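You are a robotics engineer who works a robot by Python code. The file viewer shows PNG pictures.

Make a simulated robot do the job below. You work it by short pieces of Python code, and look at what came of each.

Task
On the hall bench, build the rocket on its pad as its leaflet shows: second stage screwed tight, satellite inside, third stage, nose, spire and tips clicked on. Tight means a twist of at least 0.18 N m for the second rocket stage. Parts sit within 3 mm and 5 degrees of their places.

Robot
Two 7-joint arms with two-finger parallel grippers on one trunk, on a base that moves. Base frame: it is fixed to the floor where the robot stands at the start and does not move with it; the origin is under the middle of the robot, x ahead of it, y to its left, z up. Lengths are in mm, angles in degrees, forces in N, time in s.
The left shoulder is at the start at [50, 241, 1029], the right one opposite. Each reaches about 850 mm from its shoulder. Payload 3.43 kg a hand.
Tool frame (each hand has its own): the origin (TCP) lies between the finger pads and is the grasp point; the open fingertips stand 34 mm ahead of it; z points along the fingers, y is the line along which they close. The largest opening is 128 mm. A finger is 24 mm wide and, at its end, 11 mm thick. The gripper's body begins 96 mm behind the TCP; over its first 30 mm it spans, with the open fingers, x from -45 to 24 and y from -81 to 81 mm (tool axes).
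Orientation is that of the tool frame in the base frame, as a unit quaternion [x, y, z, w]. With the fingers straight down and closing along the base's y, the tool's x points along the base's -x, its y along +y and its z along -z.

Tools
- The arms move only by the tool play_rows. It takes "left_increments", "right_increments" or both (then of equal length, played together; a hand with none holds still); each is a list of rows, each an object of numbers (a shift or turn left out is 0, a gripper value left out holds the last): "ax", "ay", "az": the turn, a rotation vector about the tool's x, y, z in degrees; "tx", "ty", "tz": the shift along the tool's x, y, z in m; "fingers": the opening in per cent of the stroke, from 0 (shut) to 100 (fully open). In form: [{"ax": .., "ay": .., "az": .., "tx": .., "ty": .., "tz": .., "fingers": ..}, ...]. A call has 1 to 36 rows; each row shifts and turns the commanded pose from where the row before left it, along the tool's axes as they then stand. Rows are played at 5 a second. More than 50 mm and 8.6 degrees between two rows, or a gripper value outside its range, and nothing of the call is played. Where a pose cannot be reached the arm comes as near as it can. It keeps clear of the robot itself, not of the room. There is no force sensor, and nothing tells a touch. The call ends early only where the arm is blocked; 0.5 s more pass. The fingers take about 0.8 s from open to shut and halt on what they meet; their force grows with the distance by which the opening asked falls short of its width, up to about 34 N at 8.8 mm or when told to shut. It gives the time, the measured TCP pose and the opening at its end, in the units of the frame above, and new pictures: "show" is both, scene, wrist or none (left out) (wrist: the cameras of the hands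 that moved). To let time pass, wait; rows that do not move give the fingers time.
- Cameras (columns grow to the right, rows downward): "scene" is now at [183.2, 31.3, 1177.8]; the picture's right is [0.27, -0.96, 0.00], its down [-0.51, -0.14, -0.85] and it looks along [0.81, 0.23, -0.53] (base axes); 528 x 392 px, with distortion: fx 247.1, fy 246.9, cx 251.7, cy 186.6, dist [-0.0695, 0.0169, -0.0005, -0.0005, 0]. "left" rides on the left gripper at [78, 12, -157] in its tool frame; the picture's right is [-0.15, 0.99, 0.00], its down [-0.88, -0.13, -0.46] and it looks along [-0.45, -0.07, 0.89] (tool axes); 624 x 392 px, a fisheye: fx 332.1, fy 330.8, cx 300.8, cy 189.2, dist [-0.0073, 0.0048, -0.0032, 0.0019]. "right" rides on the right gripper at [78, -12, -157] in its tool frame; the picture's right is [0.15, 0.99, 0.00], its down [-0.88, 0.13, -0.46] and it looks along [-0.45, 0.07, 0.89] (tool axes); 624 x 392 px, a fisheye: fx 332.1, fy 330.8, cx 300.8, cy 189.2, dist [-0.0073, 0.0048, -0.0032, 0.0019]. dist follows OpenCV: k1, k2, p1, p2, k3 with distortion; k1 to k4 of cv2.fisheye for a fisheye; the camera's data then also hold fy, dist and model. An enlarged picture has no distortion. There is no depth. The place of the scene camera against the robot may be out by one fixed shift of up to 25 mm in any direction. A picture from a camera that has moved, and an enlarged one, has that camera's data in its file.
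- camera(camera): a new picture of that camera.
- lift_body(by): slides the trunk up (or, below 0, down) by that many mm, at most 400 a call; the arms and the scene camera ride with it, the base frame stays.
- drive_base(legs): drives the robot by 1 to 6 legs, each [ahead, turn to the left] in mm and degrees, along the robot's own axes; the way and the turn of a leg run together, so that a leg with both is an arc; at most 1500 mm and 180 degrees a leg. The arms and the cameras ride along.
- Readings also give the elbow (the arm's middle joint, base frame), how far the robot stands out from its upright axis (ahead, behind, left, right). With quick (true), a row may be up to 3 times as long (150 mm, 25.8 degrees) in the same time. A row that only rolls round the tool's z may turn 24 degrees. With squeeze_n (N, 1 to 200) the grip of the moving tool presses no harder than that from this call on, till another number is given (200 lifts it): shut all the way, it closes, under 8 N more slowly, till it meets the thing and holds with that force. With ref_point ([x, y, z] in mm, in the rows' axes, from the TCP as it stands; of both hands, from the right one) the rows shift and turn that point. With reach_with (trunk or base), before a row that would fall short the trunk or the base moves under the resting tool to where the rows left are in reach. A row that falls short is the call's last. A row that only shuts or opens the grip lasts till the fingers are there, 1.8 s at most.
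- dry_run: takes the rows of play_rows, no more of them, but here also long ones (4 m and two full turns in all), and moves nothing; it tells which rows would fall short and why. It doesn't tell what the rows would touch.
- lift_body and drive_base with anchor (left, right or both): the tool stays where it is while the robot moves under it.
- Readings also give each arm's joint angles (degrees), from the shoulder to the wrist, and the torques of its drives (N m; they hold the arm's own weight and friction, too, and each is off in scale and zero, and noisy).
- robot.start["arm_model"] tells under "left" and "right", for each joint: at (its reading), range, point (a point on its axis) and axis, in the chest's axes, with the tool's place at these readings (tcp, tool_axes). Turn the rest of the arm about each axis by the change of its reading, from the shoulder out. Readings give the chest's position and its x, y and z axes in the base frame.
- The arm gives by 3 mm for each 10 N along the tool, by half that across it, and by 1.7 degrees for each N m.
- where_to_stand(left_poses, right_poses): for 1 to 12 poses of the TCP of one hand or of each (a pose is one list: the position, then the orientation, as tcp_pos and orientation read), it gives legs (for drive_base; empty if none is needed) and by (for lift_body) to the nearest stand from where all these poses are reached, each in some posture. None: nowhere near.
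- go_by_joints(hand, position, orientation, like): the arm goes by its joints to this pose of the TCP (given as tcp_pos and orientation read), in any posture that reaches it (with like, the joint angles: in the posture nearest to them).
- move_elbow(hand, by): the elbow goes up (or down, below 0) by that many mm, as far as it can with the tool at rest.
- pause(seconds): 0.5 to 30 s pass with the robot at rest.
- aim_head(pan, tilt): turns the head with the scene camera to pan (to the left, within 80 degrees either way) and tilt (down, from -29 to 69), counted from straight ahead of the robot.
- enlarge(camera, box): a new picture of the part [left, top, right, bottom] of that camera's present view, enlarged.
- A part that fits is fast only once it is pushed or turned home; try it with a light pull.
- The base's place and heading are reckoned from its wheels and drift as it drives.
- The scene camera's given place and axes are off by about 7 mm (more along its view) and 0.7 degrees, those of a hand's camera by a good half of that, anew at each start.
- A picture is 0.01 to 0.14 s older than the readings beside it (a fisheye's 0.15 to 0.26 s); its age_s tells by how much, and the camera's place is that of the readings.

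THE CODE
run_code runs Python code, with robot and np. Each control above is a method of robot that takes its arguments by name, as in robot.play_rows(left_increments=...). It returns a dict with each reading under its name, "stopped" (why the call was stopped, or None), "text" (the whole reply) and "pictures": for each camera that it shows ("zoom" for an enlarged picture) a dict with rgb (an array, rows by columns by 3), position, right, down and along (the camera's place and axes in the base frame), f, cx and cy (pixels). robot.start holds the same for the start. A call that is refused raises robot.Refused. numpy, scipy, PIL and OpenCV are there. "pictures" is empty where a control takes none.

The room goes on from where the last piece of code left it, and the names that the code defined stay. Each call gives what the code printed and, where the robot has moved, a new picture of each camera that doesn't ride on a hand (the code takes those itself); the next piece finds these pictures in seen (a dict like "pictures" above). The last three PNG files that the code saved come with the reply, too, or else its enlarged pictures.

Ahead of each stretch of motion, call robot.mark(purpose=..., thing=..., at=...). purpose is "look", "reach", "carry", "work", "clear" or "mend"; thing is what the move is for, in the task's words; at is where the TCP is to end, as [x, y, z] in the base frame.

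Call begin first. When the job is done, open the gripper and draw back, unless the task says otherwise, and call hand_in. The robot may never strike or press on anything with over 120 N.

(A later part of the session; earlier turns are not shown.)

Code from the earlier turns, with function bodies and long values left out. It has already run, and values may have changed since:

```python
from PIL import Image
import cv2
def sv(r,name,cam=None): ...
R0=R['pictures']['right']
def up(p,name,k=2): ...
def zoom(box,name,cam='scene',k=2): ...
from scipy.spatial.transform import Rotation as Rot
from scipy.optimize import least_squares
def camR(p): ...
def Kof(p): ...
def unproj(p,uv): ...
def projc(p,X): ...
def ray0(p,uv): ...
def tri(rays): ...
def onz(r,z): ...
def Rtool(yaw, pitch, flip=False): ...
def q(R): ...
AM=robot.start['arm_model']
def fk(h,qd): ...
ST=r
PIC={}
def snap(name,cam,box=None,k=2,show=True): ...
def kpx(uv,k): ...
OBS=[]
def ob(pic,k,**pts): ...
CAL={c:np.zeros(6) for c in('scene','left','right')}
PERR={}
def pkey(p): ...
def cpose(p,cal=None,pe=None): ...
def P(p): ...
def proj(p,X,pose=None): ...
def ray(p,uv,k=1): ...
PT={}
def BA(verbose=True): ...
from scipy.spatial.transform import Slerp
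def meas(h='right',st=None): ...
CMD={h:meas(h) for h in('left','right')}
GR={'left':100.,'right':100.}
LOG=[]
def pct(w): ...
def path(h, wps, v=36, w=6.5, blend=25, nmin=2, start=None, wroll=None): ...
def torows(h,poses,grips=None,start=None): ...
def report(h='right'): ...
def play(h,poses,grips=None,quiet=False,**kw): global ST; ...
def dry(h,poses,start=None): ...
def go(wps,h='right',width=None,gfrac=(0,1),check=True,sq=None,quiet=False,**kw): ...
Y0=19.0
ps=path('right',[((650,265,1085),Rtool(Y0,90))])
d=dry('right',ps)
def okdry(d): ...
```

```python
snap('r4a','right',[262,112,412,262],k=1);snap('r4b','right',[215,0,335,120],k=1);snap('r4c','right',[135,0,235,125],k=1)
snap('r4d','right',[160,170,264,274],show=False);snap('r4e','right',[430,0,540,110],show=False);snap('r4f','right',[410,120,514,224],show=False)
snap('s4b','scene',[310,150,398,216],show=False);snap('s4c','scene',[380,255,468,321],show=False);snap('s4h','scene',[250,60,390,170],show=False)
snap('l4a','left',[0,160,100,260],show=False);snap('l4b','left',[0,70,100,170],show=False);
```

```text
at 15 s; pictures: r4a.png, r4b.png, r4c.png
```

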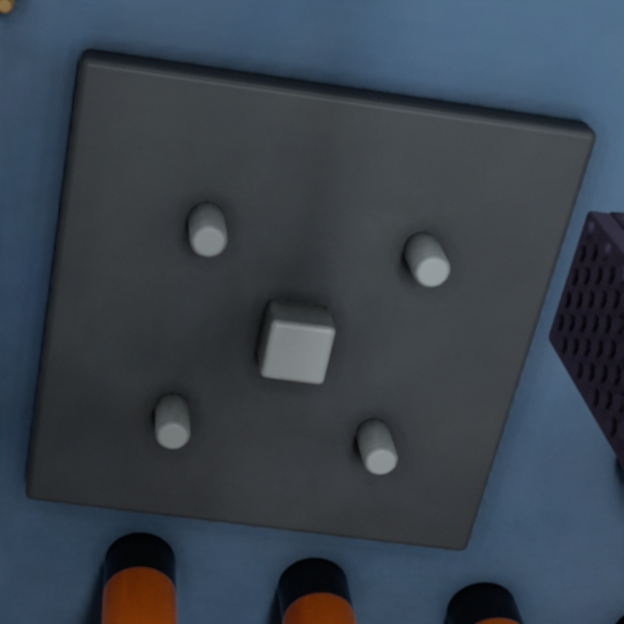

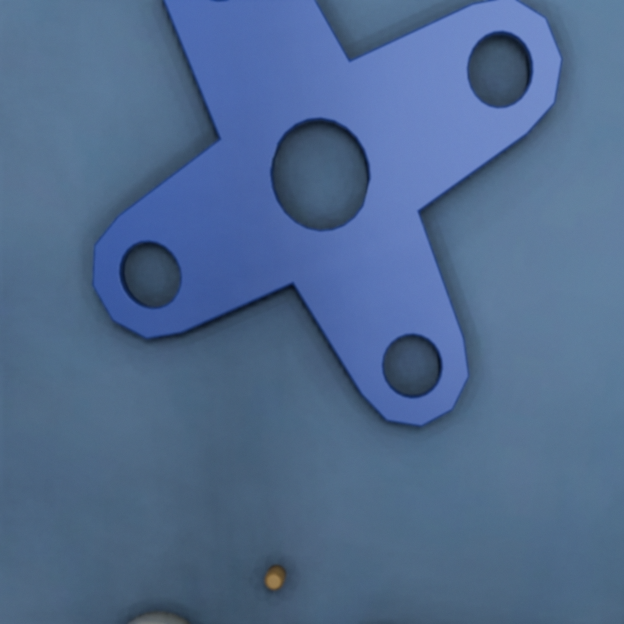

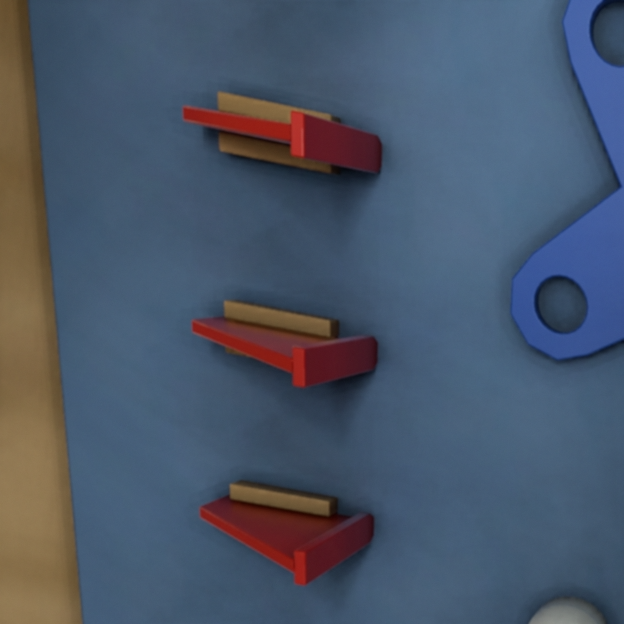

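```python
ob('r4a',1,pFR=(209,240),pFL=(432,271),pBR=(173,435),pBL=(380,461),peg=(297,352))
ob('r4b',1,cC=(320,174),cFL=(500,69),cBR=(150,274),cBL=(412,366),wp=(274,581))
ob('r4c',1,f2t=(298,134),f3t=(299,367),f4t=(301,565))
ob('s3d',2,f4t=(536,67),f3t=(631,199),f2t=(745,355),f1t=(882,544))
BA()
snap('r4g','right',[170,115,240,185],k=1);snap('r4h','right',[380,145,450,215],k=1);up(PIC['s4h'],'s4h.png',2)
```

```text
rms 0.23891882875561501 []
{'scene': array([ 0.42,  8.83, 13.74, -0.51,  0.51, -0.12]), 'left': array([ 1.84, -0.09, -1.72, -0.23, -0.19,  0.08]), 'right': array([-1.19, -0.81,  0.56,  0.09,  0.08, -0.  ])}
left [  91.  604. 1345.] [-0.07  0.02  0.06  0.01 -0.02 -0.01]
right [ 303.  386. 1332.] [ 0.07 -0.08 -0.18  0.03 -0.   -0.1 ]
right [ 609.  218. 1242.] [-0.    0.06  0.15 -0.02  0.02  0.1 ]
scene [ 299.  297. 1270.] [ 0.01  0.   -0.02 -0.01  0.01 -0.01]
cBL [647.88 228.18 826.83]
cBR [659.93 154.67 827.09]
cC [617.02 185.22 826.66]
cFL [574.37 215.99 826.44]
cFR [586.92 142.44 826.2 ]
f1t [ 316.4   288.11 1239.61]
f2t [647.22  89.52 885.25]
f3t [700.66 105.61 885.1 ]
f4t [752.77 122.21 886.42]
pBL [798.86 403.43 853.6 ]
pBR [822.71 333.03 854.41]
pFL [727.77 379.17 853.84]
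pFR [751.85 309.03 854.38]
peg [775.62 356.2  851.24]
tipF [755.04 198.91 862.14]
wp [719.47 218.9  829.93]
at 15 s; pictures: r4g.png, r4h.png, s4h.png
```

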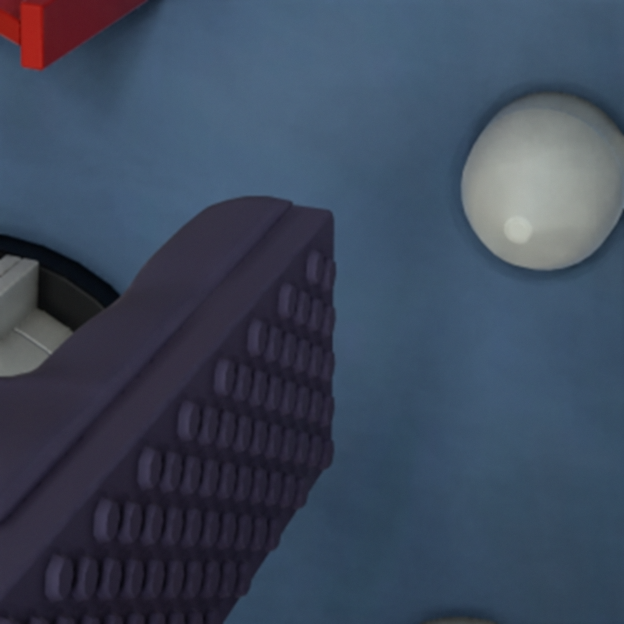

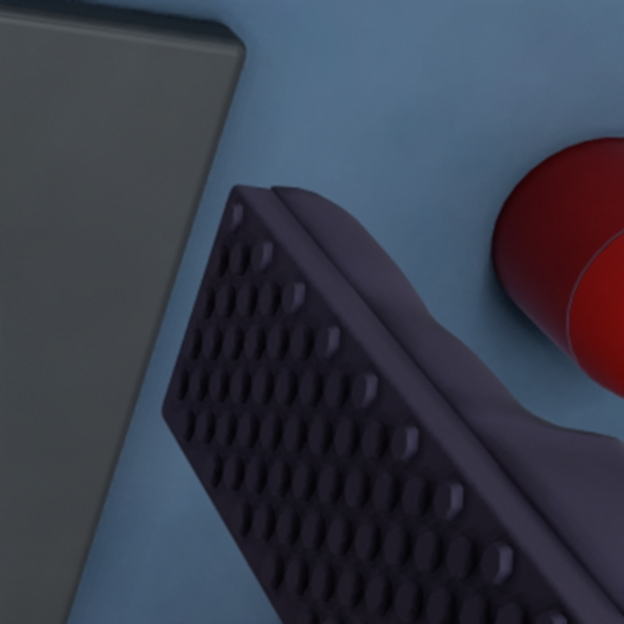

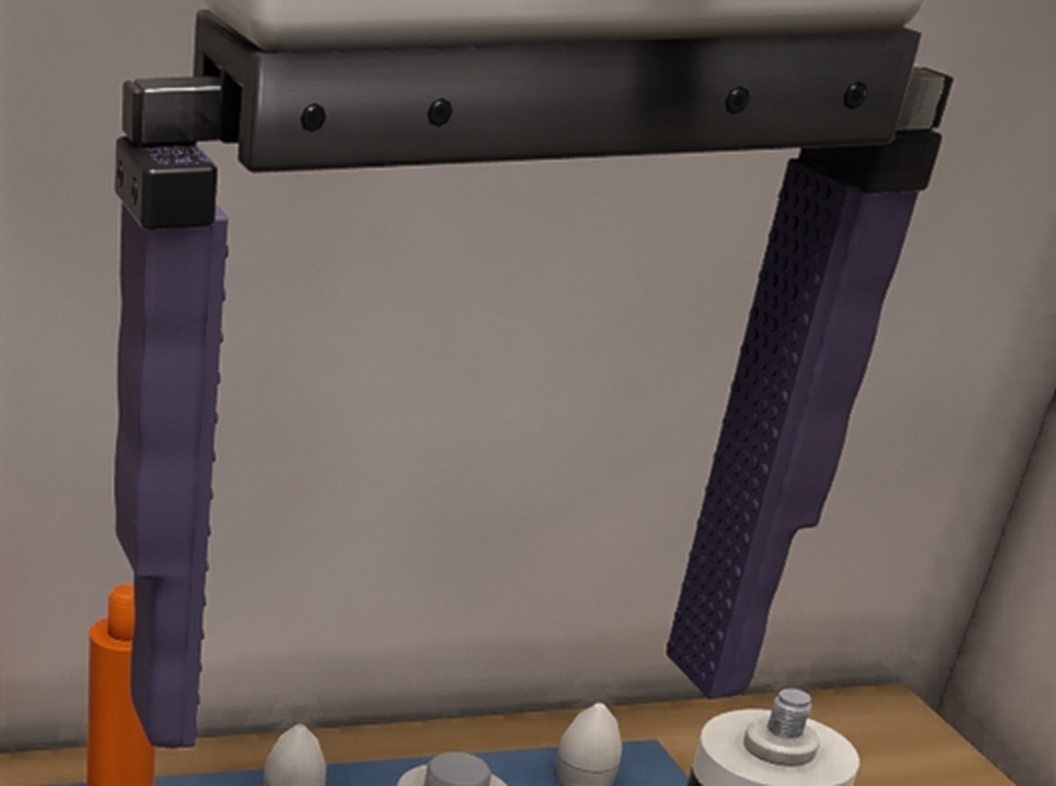

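```python
for nm,p,st in [('R0',R0,robot.start),('r3',PIC['r3'],PIC['r3']['st']),('r4',PIC['r4'],PIC['r4']['st'])]:
    t,Rm=meas('right',st);print(nm,Rm.T@(p['position']-t),np.degrees(Rot.from_matrix(Rm.T@camR(p)).as_rotvec()),st['right_orientation'])
t,Rm=meas('right')
for pic,k in(('r4g',1),('r4h',1),('s4h',2)):
    for y in(-64,64):
        for x in(12,-12): print(pic,x,y,(proj(pic,t+Rm@[x,y,34])[0]+.5)*k-.5)
for l in LOG:
    p,Rr,_=fk('right',l[3]);ch=np.array(ST['chest axes']).T;print(ch@p+ST['chest position'],l[1][0],l[2][0])
```

```text
R0 [  78.7  -13.  -157.3] [-22.32 -19.33  79.87] [0.0, 1.0, 0.0, 0.0]
r3 [  78.12  -11.02 -156.9 ] [-22.33 -19.41  79.99] [-0.468, 0.884, 0.0, 0.0]
r4 [  77.91  -11.88 -157.1 ] [-22.36 -19.5   79.96] [-0.165, 0.986, 0.0, 0.0]
r4g 12 -64 [308.54 187.94]
r4g -12 -64 [305.92 447.75]
r4g 12 64 [1779.85  397.81]
r4g -12 64 [1703.29  636.8 ]
r4h 12 -64 [-1248.86   -37.26]
r4h -12 -64 [-1251.48   222.55]
r4h 12 64 [222.45 172.61]
r4h -12 64 [145.89 411.6 ]
s4h 12 -64 [723.73 687.96]
s4h -12 -64 [677.93 641.91]
s4h 12 64 [213.67 730.3 ]
s4h -12 64 [189.32 680.31]
[ 680.18  254.83 1085.05] [ 680.  255. 1085.] [ 679.2  254.9 1084.5]
at 15 s; pictures: none, as the robot has not moved
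```

```python
def T4(p,Rm): T=np.eye(4);T[:3,:3]=Rm;T[:3,3]=p;return T
def dT(e): return T4(e[:3],Rot.from_rotvec(np.radians(e[3:])).as_matrix())
MNT0=T4([78,-12,-157],Rot.from_rotvec(np.radians([-22.34,-19.42,79.94])).as_matrix())
HP={3:T4(*meas('right',PIC['r3']['st'])),4:T4(*CMD['right'])}; HE={}; CUR=4
STAT={'scene':T4(PIC['s3']['position'],camR(PIC['s3'])),'left':T4(PIC['l3']['position'],camR(PIC['l3']))}
for n,p in PIC.items(): p['hp']=int(n[1]); p['sk']=p['cam']
CAL['right']=np.zeros(6); SK={'scene':'scene','left':'left'}
def hand(i,e=None):
    e=HE.get(i,np.zeros(6)) if e is None else e; T=HP[i].copy(); T[:3,3]+=e[:3]; T[:3,:3]=Rot.from_rotvec(np.radians(e[3:])).as_matrix()@T[:3,:3]; return T
def cpose(p,cal=None,he=None):
    p=P(p); cal=CAL[p['sk']] if cal is None else cal
    T=hand(p['hp'],he)@MNT0@dT(cal) if p['cam']=='right' else STAT[p['sk']]@dT(cal)
    return T[:3,3],T[:3,:3]
def snap(name,cam,box=None,k=1,show=True):
    global CUR
    rr=robot.enlarge(camera=cam,box=[float(b) for b in box]) if box is not None else robot.camera(camera=cam)
    if not np.allclose(HP[CUR],T4(*CMD['right'])) or HLOG.get(CUR)!=len(LOG): CUR+=1; HP[CUR]=T4(*CMD['right']); HLOG[CUR]=len(LOG)
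    p=dict(list(rr['pictures'].values())[0]); p['cam']=cam; p['sk']=SK.get(cam,cam); p['hp']=CUR; p['st']={a:b for a,b in ST.items() if a not in('pictures','text')}
    PIC[name]=p
    if show: up(p,name+'.png',k)
    return p
HLOG={4:len(LOG)}
TOBS=[]  # (pic, (sx,sy), halfopening, uv)
def tob(pic,k,sx,sy,uv,w=128): TOBS.append((pic,sx,sy,w/2,kpx(uv,k)))
tob('r4g',1,1,-1,(332,210));tob('r4g',1,-1,-1,(332,465));tob('r4h',1,1,1,(235,186));tob('r4h',1,-1,1,(163,410))
tob('s4h',2,1,-1,(708,697));tob('s4h',2,-1,-1,(667,655));tob('s4h',2,1,1,(195,745))
OBS=[o for o in OBS if o[1]!='f1t']; FG=np.zeros(3)
def BA(verbose=True):
    global FG
    names=sorted({n for _,n,_ in OBS}); hs=sorted({PIC[o[0]]['hp'] for o in OBS if PIC[o[0]]['cam']=='right'}|{PIC[o[0]]['hp'] for o in TOBS}); cams=sorted({PIC[o[0]]['sk'] for o in OBS}); nc=6*len(cams); nh=6*len(hs)
    X0=[tri([ray(p,uv) for p,m,uv in OBS if m==n])[0] for n in names]
    x0=np.r_[np.concatenate([CAL[c] for c in cams]),np.zeros(nh),FG,np.ravel(X0)]
    pics={o[0] for o in OBS}|{o[0] for o in TOBS}
    def f(x):
        cal={c:x[6*i:6*i+6] for i,c in enumerate(cams)}; he={k:x[nc+6*i:nc+6+6*i] for i,k in enumerate(hs)}; g=x[nc+nh:nc+nh+3]; X=x[nc+nh+3:].reshape(-1,3)
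        ps={p:cpose(p,cal[PIC[p]['sk']],he.get(PIC[p]['hp'])) for p in pics}
        res=[(proj(p,X[names.index(n)],ps[p])[0]-uv)/0.5 for p,n,uv in OBS]
        for p,sx,sy,w,uv in TOBS:
            i=PIC[p]['hp'];res.append((proj(p,(hand(i,he[i])@[sx*(12+g[0]),sy*(w+g[1]),34+g[2],1])[:3],ps[p])[0]-uv)/(2.5 if PIC[p]['cam']=='right' else 1))
        pr=[cal[c]/([15,15,15,.7,.7,.7] if c.startswith('scene') else [3,3,3,.4,.4,.4]) for c in cams]+[he[k]/[.4,.4,.4,.08,.08,.08] for k in hs]+[g/[1,1,.6]]
        return np.concatenate(res+pr)
    s=least_squares(f,x0,loss='soft_l1',f_scale=2); x=s.x
    for i,c in enumerate(cams): CAL[c]=x[6*i:6*i+6]
    for i,k in enumerate(hs): HE[k]=x[nc+6*i:nc+6+6*i]
    FG=x[nc+nh:nc+nh+3]
    for n,X in zip(names,x[nc+nh+3:].reshape(-1,3)): PT[n]=X
    r=s.fun[:2*len(OBS)].reshape(-1,2)*.5
    if verbose:
        print('rms',np.sqrt((r**2).mean()),[(OBS[i][:2],r[i]) for i in range(len(OBS)) if np.hypot(*r[i])>1.5]);print(CAL,'finger',FG,s.fun[2*len(OBS):2*len(OBS)+2*len(TOBS)])
        for k in hs: print(k,HE[k])
        print({n:PT[n] for n in names})
BA()
print(PIC['s4b']['position'],PIC['s3a']['position'])
up(PIC['s4b'],'z1.png',2)
```

```text
rms 0.23151416661242594 []
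{'scene': array([ 2.8 ,  5.84, 12.34, -0.5 ,  0.61,  0.09]), 'left': array([ 0.35,  0.31, -3.69, -0.38, -0.4 ,  0.25]), 'right': array([-2.79, -1.8 , -3.11, -0.03,  0.04,  0.25])} finger [-0.31  0.69  0.17] [ 0.31  0.61 -0.57 -2.25  0.26 -0.4  -0.06  1.43  0.18  0.78 -1.42 -0.67  0.79 -0.34]
3 [ 0.1   0.03 -0.1   0.04 -0.02 -0.07]
4 [-0.08 -0.02  0.05 -0.04  0.03  0.12]
{'cBL': array([647.  , 226.04, 831.96]), 'cBR': array([658.75, 152.83, 832.  ]), 'cC': array([616.14, 183.39, 831.68]), 'cFL': array([573.79, 214.15, 831.56]), 'cFR': array([586.06, 140.92, 831.09]), 'f2t': array([645.88,  87.9 , 889.78]), 'f3t': array([699.14, 103.73, 889.65]), 'f4t': array([751.08, 120.07, 891.  ]), 'pBL': array([797.88, 399.89, 859.  ]), 'pBR': array([821.23, 329.71, 859.84]), 'pFL': array([727.08, 376.01, 859.07]), 'pFR': array([750.72, 306.08, 859.61]), 'peg': array([774.55, 352.95, 856.57]), 'tipF': array([753.47, 196.5 , 867.1 ]), 'wp': array([718.23, 216.56, 834.99])}
[ 298.9  296.6 1268.7] [ 298.8  296.6 1269.8]
at 15 s; pictures: z1.png
```

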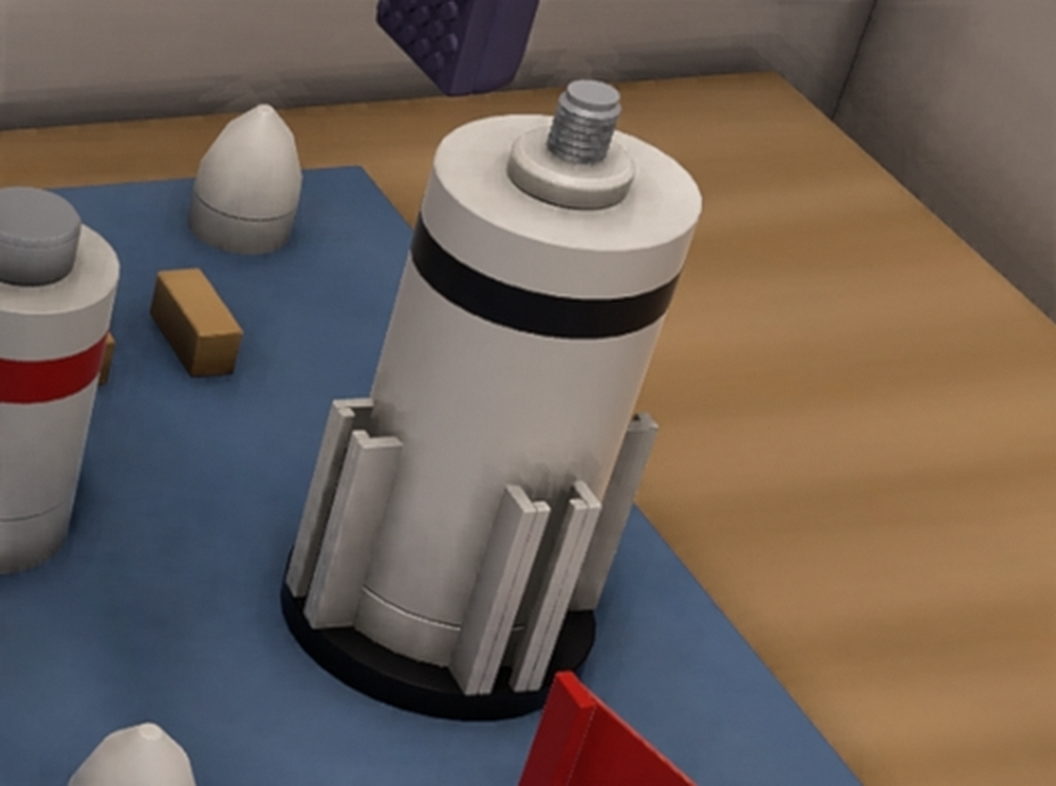

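```python
from scipy.ndimage import map_coordinates,gaussian_filter
EZ=np.array([0,0,1.])
def basis(C,a,o):
    d=o-C;d=d-a*(d@a);n=np.linalg.norm(d);e1=d/n;return e1,np.cross(a,e1),n
def circ(C,r,o,side='all',a=EZ,n=28,lim=None):
    C=np.array(C,float);e1,e2,D=basis(C,a,o);t=np.arccos(min(r/D,.999))
    lo,hi={'near':(-t*.93,t*.93),'far':(t*1.05,2*np.pi-t*1.05),'all':(-np.pi,np.pi*(1-2/n))}[side]
    if lim is not None: lo,hi=np.radians(lim)
    th=np.linspace(lo,hi,n);return C+r*(np.outer(np.cos(th),e1)+np.outer(np.sin(th),e2))
def sil(C0,r0,C1,r1,o,n=12,sides=(1,-1)):
    C0=np.array(C0,float);C1=np.array(C1,float);Lh=np.linalg.norm(C1-C0);a=(C1-C0)/Lh;e1,e2,D=basis(C0,a,o)
    c=(r0+(r1-r0)/Lh*((o-C0)@a))/D;c=np.clip(c,-.99,.99);s=np.sqrt(1-c*c);t=np.linspace(0,1,n)[:,None]
    return [(C0+r0*(c*e1+g*s*e2))*(1-t)+(C1+r1*(c*e1+g*s*e2))*t for g in sides]
def line(A,B,n=10,m=.08): t=np.linspace(m,1-m,n)[:,None];return np.array(A)*(1-t)+np.array(B)*t
def smimg(p):
    if 'sm' not in p: p['sm']=[gaussian_filter(p['rgb'][...,c].astype(np.float32),.8) for c in range(3)]
    return p['sm']
def edges(p,uv,nr,rg,thr=1.5):
    s=np.arange(-rg-1,rg+1.01,.5);q=uv[:,None,:]+s[None,:,None]*nr[:,None,:];tg=np.c_[-nr[:,1],nr[:,0]][:,None,:]
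    v=np.array([sum(map_coordinates(I,[(q+k*tg)[...,1],(q+k*tg)[...,0]],order=1,mode='nearest') for k in(-1.5,0,1.5))/3 for I in smimg(p)])
    g=np.sqrt(((v[:,:,2:]-v[:,:,:-2])**2).sum(0));s=s[1:-1]
    pk=(g[:,1:-1]>=g[:,:-2])&(g[:,1:-1]>=g[:,2:]);sc=np.where(pk,np.sqrt(g[:,1:-1])*np.exp(-.5*(s[1:-1]/(rg*.8))**2),0);i=sc.argmax(1)+1;j=np.arange(len(uv))
    a,b,c=g[j,i-1],g[j,i],g[j,i+1];off=s[i]+.25*(a-c)/np.minimum(a-2*b+c,-1e-6)
    H,W=p['rgb'].shape[:2];ok=(sc.max(1)>0)&(b>thr)&(uv[:,0]>3)&(uv[:,0]<W-4)&(uv[:,1]>3)&(uv[:,1]<H-4)
    if 'mask' in p: ok&=p['mask'][np.clip(uv[:,1].astype(int),0,H-1),np.clip(uv[:,0].astype(int),0,W-1)]
    return uv+np.clip(off,-rg-1,rg+1)[:,None]*nr,ok
def efit(pics,model,x0,sig,rgs=(10,6,3,2),posefn=None,show=None,k=1,verbose=True,extra=None):
    x0=np.array(x0,float);x=x0.copy();sig=np.array(sig,float);free=sig>0
    cp={n:cpose(n) for n in pics}
    def pr(x,n):
        ps=(posefn(x,n) if posefn else None) or cp[n];cs=model(x,ps[0],n);return proj(n,np.vstack(cs),ps),[len(c) for c in cs]
    for rg in rgs:
        E={}
        for n in pics:
            uv,ls=pr(x,n);t=np.vstack([np.gradient(c,axis=0) for c in np.split(uv,np.cumsum(ls)[:-1])]);t/=np.maximum(np.linalg.norm(t,axis=1),1e-9)[:,None];nr=np.c_[t[:,1],-t[:,0]]
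            e,ok=edges(PIC[n],uv,nr,rg);E[n]=(e,nr,ok)
        def f(z):
            y=x.copy();y[free]=z;fs=max(.6,rg/5);rs=np.concatenate([((pr(y,n)[0]-E[n][0])*E[n][1]).sum(1)[E[n][2]] for n in pics])
            return np.r_[np.sign(rs)*fs*np.sqrt(np.log1p((rs/fs)**2)),(z-x0[free])/sig[free],extra(y) if extra else []]
        s=least_squares(f,x[free],max_nfev=25);x[free]=s.x
    sd=np.zeros(len(x));sd[free]=np.sqrt(np.diag(np.linalg.inv(s.jac.T@s.jac)));info=[];ims=[]
    for n in pics:
        uv,_=pr(x,n);e,nr,ok=E[n];r=((uv-e)*nr).sum(1);good=ok&(abs(r)<1.2);info.append(f"{n}:{good.sum()}/{ok.sum()}/{len(ok)} {np.sqrt((r[good]**2).mean()) if good.any() else 0:.2f}")
        if show:
            im=np.array(Image.fromarray(PIC[n]['rgb']).resize((int(PIC[n]['rgb'].shape[1]*k),int(PIC[n]['rgb'].shape[0]*k)),Image.LANCZOS))
            for a,g in zip((uv+.5)*k-.5,good):
                if np.all(abs(a)<5000): cv2.circle(im,(int(a[0]*8),int(a[1]*8)),8,(0,255,0) if g else (255,0,255),-1,cv2.LINE_AA,3)
            ims.append(im)
    if show: tile(ims,show)
    if verbose: print('fit',x,'\n sd',sd,info)
    return x
def tile(ims,name):
    ims=[P(i)['rgb'] if isinstance(i,(str,dict)) else i for i in ims];H=max(i.shape[0] for i in ims);Image.fromarray(np.hstack([np.pad(i,((0,H-i.shape[0]),(0,0),(0,0))) for i in ims])).save(name)
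def onaxis(r,xy):
    o,d=r;t=((np.array(xy[:2])-o[:2])@d[:2])/(d[:2]@d[:2]);return o+t*d
ZM=825.7
c=onz(ray('s4b',(438,612),2),ZM+6);print(c,onaxis(ray('s4b',(593,96),2),c),onaxis(ray('s4b',(567,196),2),c))
def m_st1(x,o,n):
    X,Y,rf,rb,zt,zb1,zb2,zf=x;C=lambda z:[X,Y,ZM+z]
    return [circ(C(0),rf,o,'near'),circ(C(zt),rb,o,'all',n=40),circ(C(zb1),rb,o,'near'),circ(C(zb2),rb,o,'near')]+sil(C(75),rb,C(zt),rb,o)
x=efit(['s4b'],m_st1,[c[0],c[1],38,29,125,100,110,6],[10,10,5,5,10,10,10,0],rgs=(16,12,8,5,3,2),show='z1.png',k=2)
```

```text
[848.02 117.94 831.7 ] [848.3  118.81 968.63] [848.02 117.94 945.  ]
fit [851.02 118.06  33.78  26.42 121.36  99.35 109.21   6.  ] 
 sd [0.41 0.14 0.29 0.07 0.28 0.28 0.27 0.  ] ['s4b:142/145/148 0.40']
at 15 s; pictures: z1.png
```

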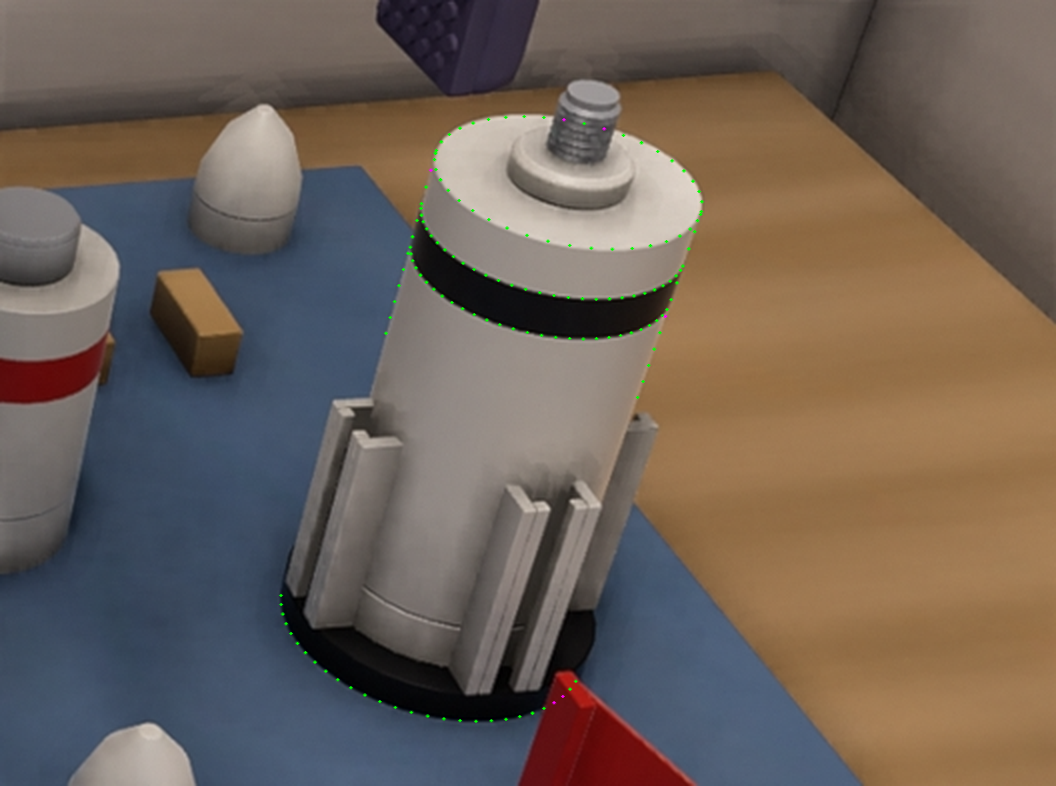

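```python
c1=x[:2].copy()
def az(X,c): d=X[:2]-np.array(c[:2]);return np.degrees(np.arctan2(d[1],d[0])),np.hypot(*d)
for uv in[(465,694),(491,694),(514,690),(536,689),(288,590),(305,598),(305,615),(313,629)]: print(uv,az(onz(ray('s4b',uv,2),ZM+6),c1))
```

```text
(465, 694) (np.float64(-176.76525399997482), np.float64(31.66882775707426))
(491, 694) (np.float64(-166.15078591527052), np.float64(31.57676771853204))
(514, 690) (np.float64(-155.58181838428888), np.float64(31.198775195712166))
(536, 689) (np.float64(-146.76543364650564), np.float64(32.570403308567776))
(288, 590) (np.float64(90.85118308042499), np.float64(33.477328376598464))
(305, 598) (np.float64(95.47210157011641), np.float64(30.002085084083188))
(305, 615) (np.float64(106.76735163148562), np.float64(31.92760655205662))
(313, 629) (np.float64(115.62944183131653), np.float64(32.51774399913958))
at 15 s; pictures: none, as the robot has not moved
```

```python
robot.mark(purpose='reach',thing='first stage',at=[851,118,1010])
go([((851,118,1010),None)],width=100)
def box_at(cam,X,half):
    nm={'scene':'s3','left':'l3','right':'r4'}[cam];p=dict(PIC[nm]);p['sk']=SK.get(cam,cam)
    if cam=='right': T=T4(*CMD['right'])@MNT0@dT(CAL['right']);ps=(T[:3,3],T[:3,:3])
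    else: ps=cpose(p)
    u,v=proj(p,X,ps)[0];W,H=(528,392) if cam=='scene' else (624,392);hw,hh=(half,half*.744) if cam=='scene' else (half,half)
    u=np.clip(u,hw,W-hw);v=np.clip(v,hh,H-hh);return [u-hw,v-hh,u+hw,v+hh]
def look(name,cam,X,half=None,k=1,show=True): return snap(name,cam,box_at(cam,X,half or (44 if cam=='scene' else 52)),k,show)
snap('r5','right',k=1);look('r5a','right',[851,118,915],75,k=2);
```

```text
DRY: right hand would fall short: row 2, 3, 4, 5, 6, 7, 8 (row 2: joint 1, 6 at its end (1 is at the shoulder); short by 12.0 mm and 0.0 degrees; another posture of the arm reaches the last pose; with reach_with the robot looks for a place from which the rows are in reach)
Traceback (most recent call last):
  File "code27", line 3, in <module>
    go([((851,118,1010),None)],width=100)
    ~~^^^^^^^^^^^^^^^^^^^^^^^^^^^^^^^^^^^
  File "code19", line 51, in go
    if not okdry(d): print('DRY:',d['text']); raise RuntimeError('not reachable')
                                              ^^^^^^^^^^^^^^^^^^^^^^^^^^^^^^^^^^^
RuntimeError: not reachable
at 15 s; pictures: scene
```

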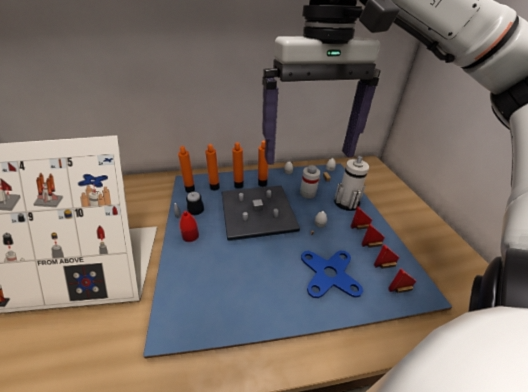

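```python
CH=T4([147.6,220.0,1128.0],Rot.from_euler('z',55.72,degrees=True).as_matrix())
def fkw(h,qd,CHx=None):
    C_=CH if CHx is None else CHx;p,Rm,pts=fk(h,qd);return C_[:3,:3]@p+C_[:3,3],C_[:3,:3]@Rm,pts@C_[:3,:3].T+C_[:3,3]
def swivel(pts):
    S,E,W=pts[1],pts[3],pts[5];a=(W-S)/np.linalg.norm(W-S);up_=EZ-a*a[2];up_/=np.linalg.norm(up_);rt=np.cross(a,up_);e=E-S;return np.degrees(np.arctan2(e@rt,e@up_))
def ik(h,p,Rm,sw,q0,CHx=None):
    def f(qd):
        a,b,pts=fkw(h,qd,CHx);return np.r_[a-p,np.degrees(Rot.from_matrix(b@Rm.T).as_rotvec())*4,((swivel(pts)-sw+180)%360-180)*.5]
    s=least_squares(f,q0,max_nfev=60);return s.x,np.linalg.norm(s.fun[:6])
RG=np.array(AM['right']['range'])
def marg(qd): return np.minimum(qd-RG[:,0],RG[:,1]-qd)
q0=np.array(ST['right_joint angles']);print('swivel now',swivel(fkw('right',q0)[2]))
keys={'now':((680,255,1085),19,90),'st1up':((851,118,1010),19,90),'st1':((851,118,940),19,90),'pad':((774,353,955),19,90),'padup':((774,353,1060),19,90),'fin1':((600,60,880),109,90),'fin4':((758,100,880),109,90),'collar':((616,183,861),19,90),'boost1':((840,570,930),35,60)}
for n,(p,y,pi) in keys.items():
    qq=q0.copy()
    for sw in(70,45,20,0,-25):
        qq,e=ik('right',np.array(p,float),Rtool(y,pi),sw,qq);print(n,sw,np.round(qq),round(e,1),'elbow',np.round(fkw('right',qq)[2][3]))
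```

```text
swivel now 102.17870058414448
now 70 [ 190.   57. -176.  110.  -54.   92. -125.] 0.0 elbow [ 584.  -29. 1299.]
now 45 [ 189.   37. -190.  110.  -39.   77. -139.] 0.0 elbow [ 522.    5. 1374.]
now 20 [ 182.   18. -202.  110.  -19.   67. -158.] 0.0 elbow [ 462.   74. 1422.]
now 0 [ 175.    3. -213.  110.   -0.   64. -176.] 0.0 elbow [ 424.  146. 1434.]
now -25 [ 162.  -12. -229.  110.   23.   68. -198.] 0.0 elbow [ 395.  243. 1415.]
st1up 70 [ 377.  114. -385.   81.  -66.   88. -162.] 0.0 elbow [ 601.  -49. 1249.]
st1up 45 [ 362.  129. -392.   81.  -45.   74. -171.] 0.0 elbow [ 586.   -7. 1314.]
st1up 20 [ 349.  141. -401.   81.  -21.   65. -186.] 0.0 elbow [ 577.   60. 1355.]
st1up 0 [ 338.  150. -411.   81.    0.   63. -200.] 0.0 elbow [ 575.  122. 1366.]
st1up -25 [ 323.  159. -424.   81.   27.   67. -218.] 0.0 elbow [ 580.  199. 1349.]
st1 70 [ 382.  109. -395.   85.  -71.   81. -159.] 0.0 elbow [ 610.  -57. 1217.]
st1 45 [ 361.  123. -394.   85.  -50.   66. -168.] 0.0 elbow [ 604.  -13. 1286.]
st1 20 [ 345.  136. -401.   85.  -24.   56. -183.] 0.0 elbow [ 600.   57. 1330.]
st1 0 [ 333.  145. -408.   85.    0.   53. -200.] 0.0 elbow [ 600.  122. 1342.]
st1 -25 [ 318.  155. -419.   84.   30.   57. -220.] 0.0 elbow [ 603.  202. 1324.]
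pad 70 [ 135.   62. -141.   89.  -70.   82. -127.] 0.0 elbow [ 665.   75. 1228.]
pad 45 [ 147.   46. -169.   89.  -50.   66. -136.] 0.0 elbow [ 633.  111. 1300.]
pad 20 [ 148.   29. -188.   89.  -24.   56. -152.] 0.0 elbow [ 592.  171. 1346.]
pad 0 [ 144.   16. -201.   89.   -0.   53. -169.] 0.0 elbow [ 557.  229. 1358.]
pad -25 [ 136.    1. -218.   89.   30.   57. -190.] 0.0 elbow [ 517.  303. 1339.]
padup 70 [ 146.   56. -143.   81.  -62.   93. -131.] 0.0 elbow [ 646.   82. 1273.]
padup 45 [ 156.   41. -169.   81.  -42.   80. -141.] 0.0 elbow [ 605.  107. 1336.]
padup 20 [ 156.   25. -189.   81.  -20.   71. -155.] 0.0 elbow [ 559.  158. 1376.]
padup 0 [ 153.   13. -203.   81.   -0.   69. -169.] 0.0 elbow [ 525.  211. 1386.]
padup -25 [ 144.   -1. -221.   81.   25.   72. -186.] 0.0 elbow [ 492.  281. 1370.]
fin1 70 [ 247.   39. -266.  142.  -87.   70. -232.] 0.0 elbow [ 431. -167. 1218.]
fin1 45 [ 218.   35. -257.  142.  -78.   46. -235.] 0.0 elbow [ 454. -105. 1320.]
fin1 20 [ 192.   29. -252.  142.  -58.   24. -251.] 0.0 elbow [ 486.   -7. 1386.]
fin1 0 [ 172.   23. -250.  142.   -0.   14. -305.] 0.0 elbow [ 514.   85. 1403.]
fin1 -25 [ 149.   15. -252.  142.   64.   28. -365.] 0.0 elbow [ 546.  200. 1377.]
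fin4 70 [ 234.   64. -250.  110.  -80.   72. -238.] 0.0 elbow [ 562. -111. 1203.]
fin4 45 [ 198.   55. -234.  110.  -62.   53. -245.] 0.0 elbow [ 568.  -56. 1290.]
fin4 20 [ 174.   42. -231.  110.  -34.   37. -265.] 0.0 elbow [ 576.   31. 1345.]
fin4 0 [ 158.   32. -233.  110.   -0.   32. -293.] 0.0 elbow [ 582.  112. 1359.]
fin4 -25 [ 140.   21. -240.  110.   41.   40. -326.] 0.0 elbow [ 588.  212. 1337.]
collar 70 [  46.  112.  -63.  139.  -91.   69. -112.] 0.0 elbow [ 580.  -95. 1206.]
collar 45 [   9.  128.  -40.  139.  -82.   45. -114.] 0.0 elbow [ 577.  -29. 1307.]
collar 20 [ -10.  146.  -36.  139.  -63.   22. -127.] 0.0 elbow [ 561.   72. 1371.]
collar 0 [ -23.  161.  -38.  139.    0.   11. -186.] 0.0 elbow [ 541.  165. 1388.]
collar -25 [ -38.  178.  -45.  139.   69.   27. -249.] 0.0 elbow [ 510.  279. 1362.]
boost1 70 [ 105.   41. -117.   68.  -97.   59. -128.] 0.0 elbow [ 667.  216. 1184.]
boost1 45 [ 118.   32. -145.   68.  -75.   45. -129.] 0.0 elbow [ 641.  241. 1241.]
boost1 20 [ 124.   19. -169.   68.  -46.   32. -140.] 0.0 elbow [ 600.  280. 1277.]
boost1 0 [ 125.    8. -186.   68.  -12.   27. -160.] 0.0 elbow [ 562.  317. 1286.]
boost1 -25 [ 121.   -5. -207.   68.   35.   30. -190.] 0.0 elbow [ 515.  363. 1272.]
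at 15 s; pictures: none, as the robot has not moved
```

```python
U=np.array([np.cos(np.radians(Y0)),np.sin(np.radians(Y0)),0]);V=np.array([-U[1],U[0],0])
def uv_(X): return np.array([X[:2]@U[:2],X[:2]@V[:2]])
OB={}
for n,uv in dict(b1=(261,389),b2=(436,373),b3=(607,358),b4=(775,345),tipA=(956,260),st3=(302,530),nose=(264,718),spire=(177,578)).items(): OB[n]=onz(ray('s3c',uv,2),ZM)
for n,uv in dict(tipC=(549,205),st2=(303,472)).items(): OB[n]=onz(ray('s3b',uv,2),ZM)
OB['tipF']=np.r_[PT['tipF'][:2],ZM];OB['sat']=onz(ray('l3a',(103,410)),ZM);OB['tipB']=onz(ray('r4',(404,492),2),ZM+40)
for n in OB: print(n,OB[n],uv_(OB[n]))
print('wall',uv_(onz(ray('s3c',(60,265),2),ZM-6)),uv_(onz(ray('s3c',(1000,192),2),ZM-6)),'pad',uv_(PT['peg']))
qB=np.array([2,129,-32,81,135,-74,9.])
def best(p,Rm,q0=qB,CHx=None,sws=(20,35,50,65,80)):
    out=[]
    for sw in sws:
        qq,e=ik('right',np.array(p,float),Rm,sw,q0,CHx);qq[6]=(qq[6]+180)%360-180;out.append((marg(qq).min()-e*5,sw,np.round(qq),round(e,1)))
    return max(out,key=lambda a:a[0])
def upz(X,z): return np.r_[X[:2],z]
PC=PT['peg']
keys={'b1':(upz(OB['b1'],920),35,60),'b1v':(upz(OB['b1'],920),35,75),'b2':(upz(OB['b2'],920),30,70),'b4':(upz(OB['b4'],920),25,80),'pinBL':(upz(PT['pBL'],950),19,90),'sat':(upz(OB['sat'],860),19,60),'tipA':(upz(OB['tipA'],860),19,75),'nose':(upz(OB['nose'],870),40,80),'st3':(upz(OB['st3'],860),40,80),'spire':(upz(OB['spire'],860),45,80),'top':(upz(PC,1190),30,60),'topv':(upz(PC,1200),30,90),'st2':(upz(PC,1040),19,90),'finB':(upz(PC+50*U,960),199,90),'fin1':((600,60,880),109,90)}
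for dz in(0,-80):
    C_=CH.copy();C_[2,3]+=dz
    for n,(p,y,pi) in keys.items(): print(dz,n,best(p,Rtool(y,pi),CHx=C_))
qe,e=ik('right',np.array([800,130,1085.]),Rtool(Y0,90),45,qB);print(qe)
for t in np.linspace(0,1,9): a,b,pts=fkw('right',q0+(qe-q0)*t);print(round(t,2),a,'elbow',pts[3],'z',b[:,2])
```

```text
b1 [837.57 559.37 825.7 ] [974.05 256.2 ]
b2 [859.96 491.88 825.7 ] [973.25 185.1 ]
b3 [881.98 424.11 825.7 ] [972.   113.85]
b4 [902.9  355.69 825.7 ] [969.51  42.36]
tipA [982.22 282.57 825.7 ] [1020.7   -52.61]
st3 [757.94 513.71 825.7 ] [883.89 238.97]
nose [668.04 494.89 825.7 ] [792.76 250.44]
spire [726.11 549.07 825.7 ] [865.3  282.76]
tipC [1022.39  144.83  825.7 ] [1013.84 -195.92]
st2 [875.72 222.07 825.7 ] [900.31 -75.13]
tipF [753.47 196.5  825.7 ] [776.39 -59.51]
sat [958.25 359.76 825.7 ] [1023.17   28.18]
tipB [931.44 217.36 865.7 ] [951.46 -97.73]
wall [1092.82  350.31] [1084.92  -94.75] pad [847.27  81.55]
0 b1 (np.float64(2.7909373586086663), 50, array([-63., 144.,  39.,  72.,  98., -46.,  54.]), np.float64(0.0))
0 b1v (np.float64(-4.8643674970834505), 50, array([-71., 151.,  44.,  48., 120., -63.,  31.]), np.float64(0.0))
0 b2 (np.float64(5.665272281273559), 50, array([-60., 139.,  35.,  68., 111., -54.,  42.]), np.float64(0.0))
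0 b4 (np.float64(13.93196674875753), 50, array([-52., 128.,  24.,  65., 122., -63.,  26.]), np.float64(0.0))
0 pinBL (np.float64(12.587587668518305), 50, array([-47., 134.,  26.,  75., 127., -72.,  44.]), np.float64(0.0))
0 sat (np.float64(10.737821901470078), 35, array([-55., 131.,  10.,  73., 107., -30.,  51.]), np.float64(0.0))
0 tipA (np.float64(5.091213661313614), 20, array([-61., 133.,  -1.,  51., 156., -47.,   6.]), np.float64(0.0))
0 nose (np.float64(4.108544717933705), 50, array([-57., 143.,  37.,  97., 105., -53.,  62.]), np.float64(0.0))
0 st3 (np.float64(0.4523063809968032), 50, array([-66., 143.,  39.,  76., 113., -55.,  42.]), np.float64(0.0))
0 spire (np.float64(-1.5805947271266623), 50, array([-68., 148.,  42.,  74., 114., -56.,  41.]), np.float64(0.0))
0 top (np.float64(25.484316680304406), 80, array([ -9., 122.,  36.,  97., 103., -87.,  48.]), np.float64(0.0))
0 topv (np.float64(6.7900369430732495), 65, array([ -29.,  139.,   37.,   58.,  128., -108.,   28.]), np.float64(0.0))
0 st2 (np.float64(21.203911025471864), 65, array([-32., 126.,  31.,  83., 120., -87.,  48.]), np.float64(0.0))
0 finB (np.float64(14.992899532919145), 50, array([ -44.,  132.,   22.,   73.,  128.,  -74., -141.]), np.float64(0.0))
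0 fin1 (np.float64(1.5785600442941), 50, array([ 44., 144., -78., 142., 100., -51., -54.]), np.float64(0.0))
-80 b1 (np.float64(3.818618394527693), 65, array([-62., 140.,  55.,  70.,  93., -62.,  49.]), np.float64(0.0))
-80 b1v (np.float64(-3.046966111755626), 65, array([-69., 150.,  59.,  43., 109., -77.,  29.]), np.float64(0.0))
-80 b2 (np.float64(6.921040012015199), 65, array([-59., 136.,  51.,  65., 104., -70.,  41.]), np.float64(0.0))
-80 b4 (np.float64(16.332338958724243), 65, array([-50., 125.,  39.,  61., 113., -78.,  27.]), np.float64(0.0))
-80 pinBL (np.float64(16.02793073750828), 65, array([-47., 131.,  43.,  70., 119., -89.,  46.]), np.float64(0.0))
-80 sat (np.float64(20.435694601952687), 50, array([-46., 126.,  18.,  74., 102., -45.,  47.]), np.float64(0.0))
-80 tipA (np.float64(15.656136332381447), 35, array([-50., 130.,   6.,  51., 140., -58.,  12.]), np.float64(0.0))
-80 nose (np.float64(9.431919588987316), 65, array([-57., 136.,  53.,  97., 103., -71.,  60.]), np.float64(0.0))
-80 st3 (np.float64(2.8481971258322867), 50, array([-56., 144.,  37.,  76., 119., -63.,  39.]), np.float64(0.0))
-80 spire (np.float64(-0.4293771997324024), 65, array([-66., 143.,  58.,  74., 106., -72.,  42.]), np.float64(0.0))
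-80 top (np.float64(17.532646245088266), 80, array([-12., 129.,  43.,  82., 108., -95.,  41.]), np.float64(0.0))
-80 topv (np.float64(-6.518805215574674), 50, array([ -34.,  154.,   27.,   28.,  137., -120.,   12.]), np.float64(0.0))
-80 st2 (np.float64(15.444992511142932), 65, array([-29., 132.,  33.,  73., 125., -97.,  44.]), np.float64(0.0))
-80 finB (np.float64(18.00932533987792), 65, array([ -44.,  129.,   39.,   67.,  120.,  -90., -140.]), np.float64(0.0))
-80 fin1 (np.float64(2.557840328069734), 80, array([ 71., 144., -67., 141., 108., -86., -55.]), np.float64(0.0))
[  9.98 138.89 -31.23  87.94 139.3  -80.75  11.92]
0.0 [ 680.79  254.72 1085.18] elbow [ 648.17  -10.98 1185.21] z [ 0. -0. -1.]
0.12 [ 605.54  337.48 1092.34] elbow [ 645.82  -25.69 1145.86] z [-0.52  0.43 -0.74]
0.25 [ 625.08  383.99 1177.11] elbow [ 629.13  -53.12 1122.28] z [-0.59  0.79 -0.17]
0.38 [ 755.48  370.54 1240.74] elbow [ 603.25  -85.16 1121.46] z [-0.14  0.96  0.25]
0.5 [ 909.84  287.29 1230.42] elbow [ 574.68 -111.86 1145.46] z [0.47 0.85 0.24]
0.62 [ 997.17  171.16 1171.26] elbow [ 549.92 -123.45 1190.77] z [ 0.84  0.54 -0.1 ]
0.75 [ 991.24   86.29 1112.78] elbow [ 534.15 -112.35 1248.87] z [ 0.82  0.24 -0.53]
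0.88 [ 915.62   74.45 1082.3 ] elbow [ 530.09  -74.89 1307.72] z [ 0.5   0.07 -0.87]
1.0 [ 800.  130. 1085.] elbow [ 537.29  -12.31 1354.21] z [ 0. -0. -1.]
at 15 s; pictures: none, as the robot has not moved
```

```python
tgt=np.array([820,125,1075.]);Rg=Rtool(Y0,90)
qe,e=ik('right',tgt,Rg,50,qB);print(qe)
robot.mark(purpose='reach',thing='first stage',at=list(tgt))
try:
    ST=robot.go_by_joints(hand='right',position=list(map(float,tgt)),orientation=list(map(float,q(Rg))),like=list(map(float,qe)))
    CMD['right']=(tgt,Rg);LOG.append(('right',CMD['right'],meas(),ST['right_joint angles'],ST['right_joint torques']));report();print(ST['text'][:300])
except robot.Refused as e: print('refused',e)
```

```text
[  9.55 133.39 -28.72  83.68 134.47 -82.94  12.44]
t=21.7 right meas [ 819.6  125.8 1074.8] meas-cmd [-0.4  0.8 -0.2] rot [-0.06 -0.36  0.11] w 127.9 
  q [12.0, 130.3, -26.5, 83.9, 130.2, -85.3, 14.9] tq [5.01, 13.77, 4.85, -2.02, 0.26, -0.15, -0.02] elbow [561.3, -29.7, 1321.0] chest z 1127.6 
t: 21.7
left_tcp_pos: [143.7, 659.9, 1189.6]
left_orientation: [-0.468, 0.884, 0.001, 0.001]
left_gripper_width: 128.1
left_joint angles: [-15.7, 139.8, 46.6, 97.7, 140.7, -99.4, 40.3]
left_joint torques: [4.79, 3.91, 2.93, -3.66, 0.05, -0.09, -0.02]
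left_elbow: [-137.0, 569.7, 1361.5]
right_tcp_pos
at 22 s; pictures: scene
```

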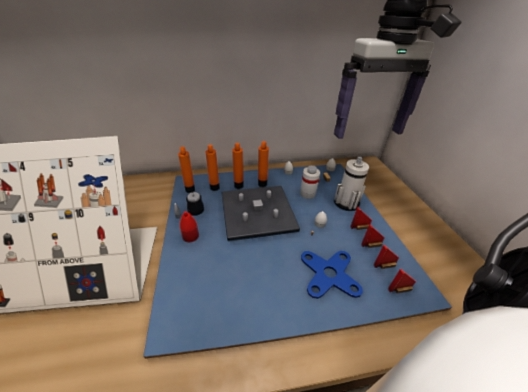

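```python
def box_at(cam,X,half):
    nm={'scene':'s3','left':'l3','right':'r4'}[cam];p=dict(PIC[nm]);p['sk']=SK.get(cam,cam)
    if cam=='right': T=T4(*CMD['right'])@MNT0@dT(CAL['right']);ps=(T[:3,3],T[:3,:3])
    else: ps=cpose(p)
    u,v=proj(p,X,ps)[0];W,H=(528,392) if cam=='scene' else (624,392);hw,hh=(half,half*.744) if cam=='scene' else (half,half)
    u=np.clip(u,hw,W-hw);v=np.clip(v,hh,H-hh);return [u-hw,v-hh,u+hw,v+hh]
def look(name,cam,X,half=None,k=1,show=True): return snap(name,cam,box_at(cam,X,half or (44 if cam=='scene' else 52)),k,show)
def fkerr(h='right'):
    a,b,_=fkw(h,ST[h+'_joint angles']);print('FK-cmd',a-CMD[h][0],np.degrees(Rot.from_matrix(b@CMD[h][1].T).as_rotvec()))
fkerr()
snap('r5','right',k=2)
T=T4(*CMD['right'])@MNT0;print('cam-cmd',PIC['r5']['position']-T[:3,3],np.degrees(Rot.from_matrix(camR(PIC['r5'])@T[:3,:3].T).as_rotvec()))
look('r5a','right',[851,118,900],52,show=False);look('r5b','right',PC,60,show=False);look('r5c','right',[730,165,850],70,show=False);look('r5d','right',[900,220,860],60,show=False)
look('s5a','scene',PC,show=False);look('s5h','scene',[820,125,1075],show=False)
tile(['r5a','r5b'],'z1.png');tile(['r5c','r5d'],'z2.png')
```

```text
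FK-cmd [ 0.28  0.87 -0.55] [ 0.03 -0.21  0.16]
cam-cmd [-0.26 -1.26 -0.6 ] [ 0.1  -0.16  0.14]
at 22 s; pictures: r5.png, z1.png, z2.png
```

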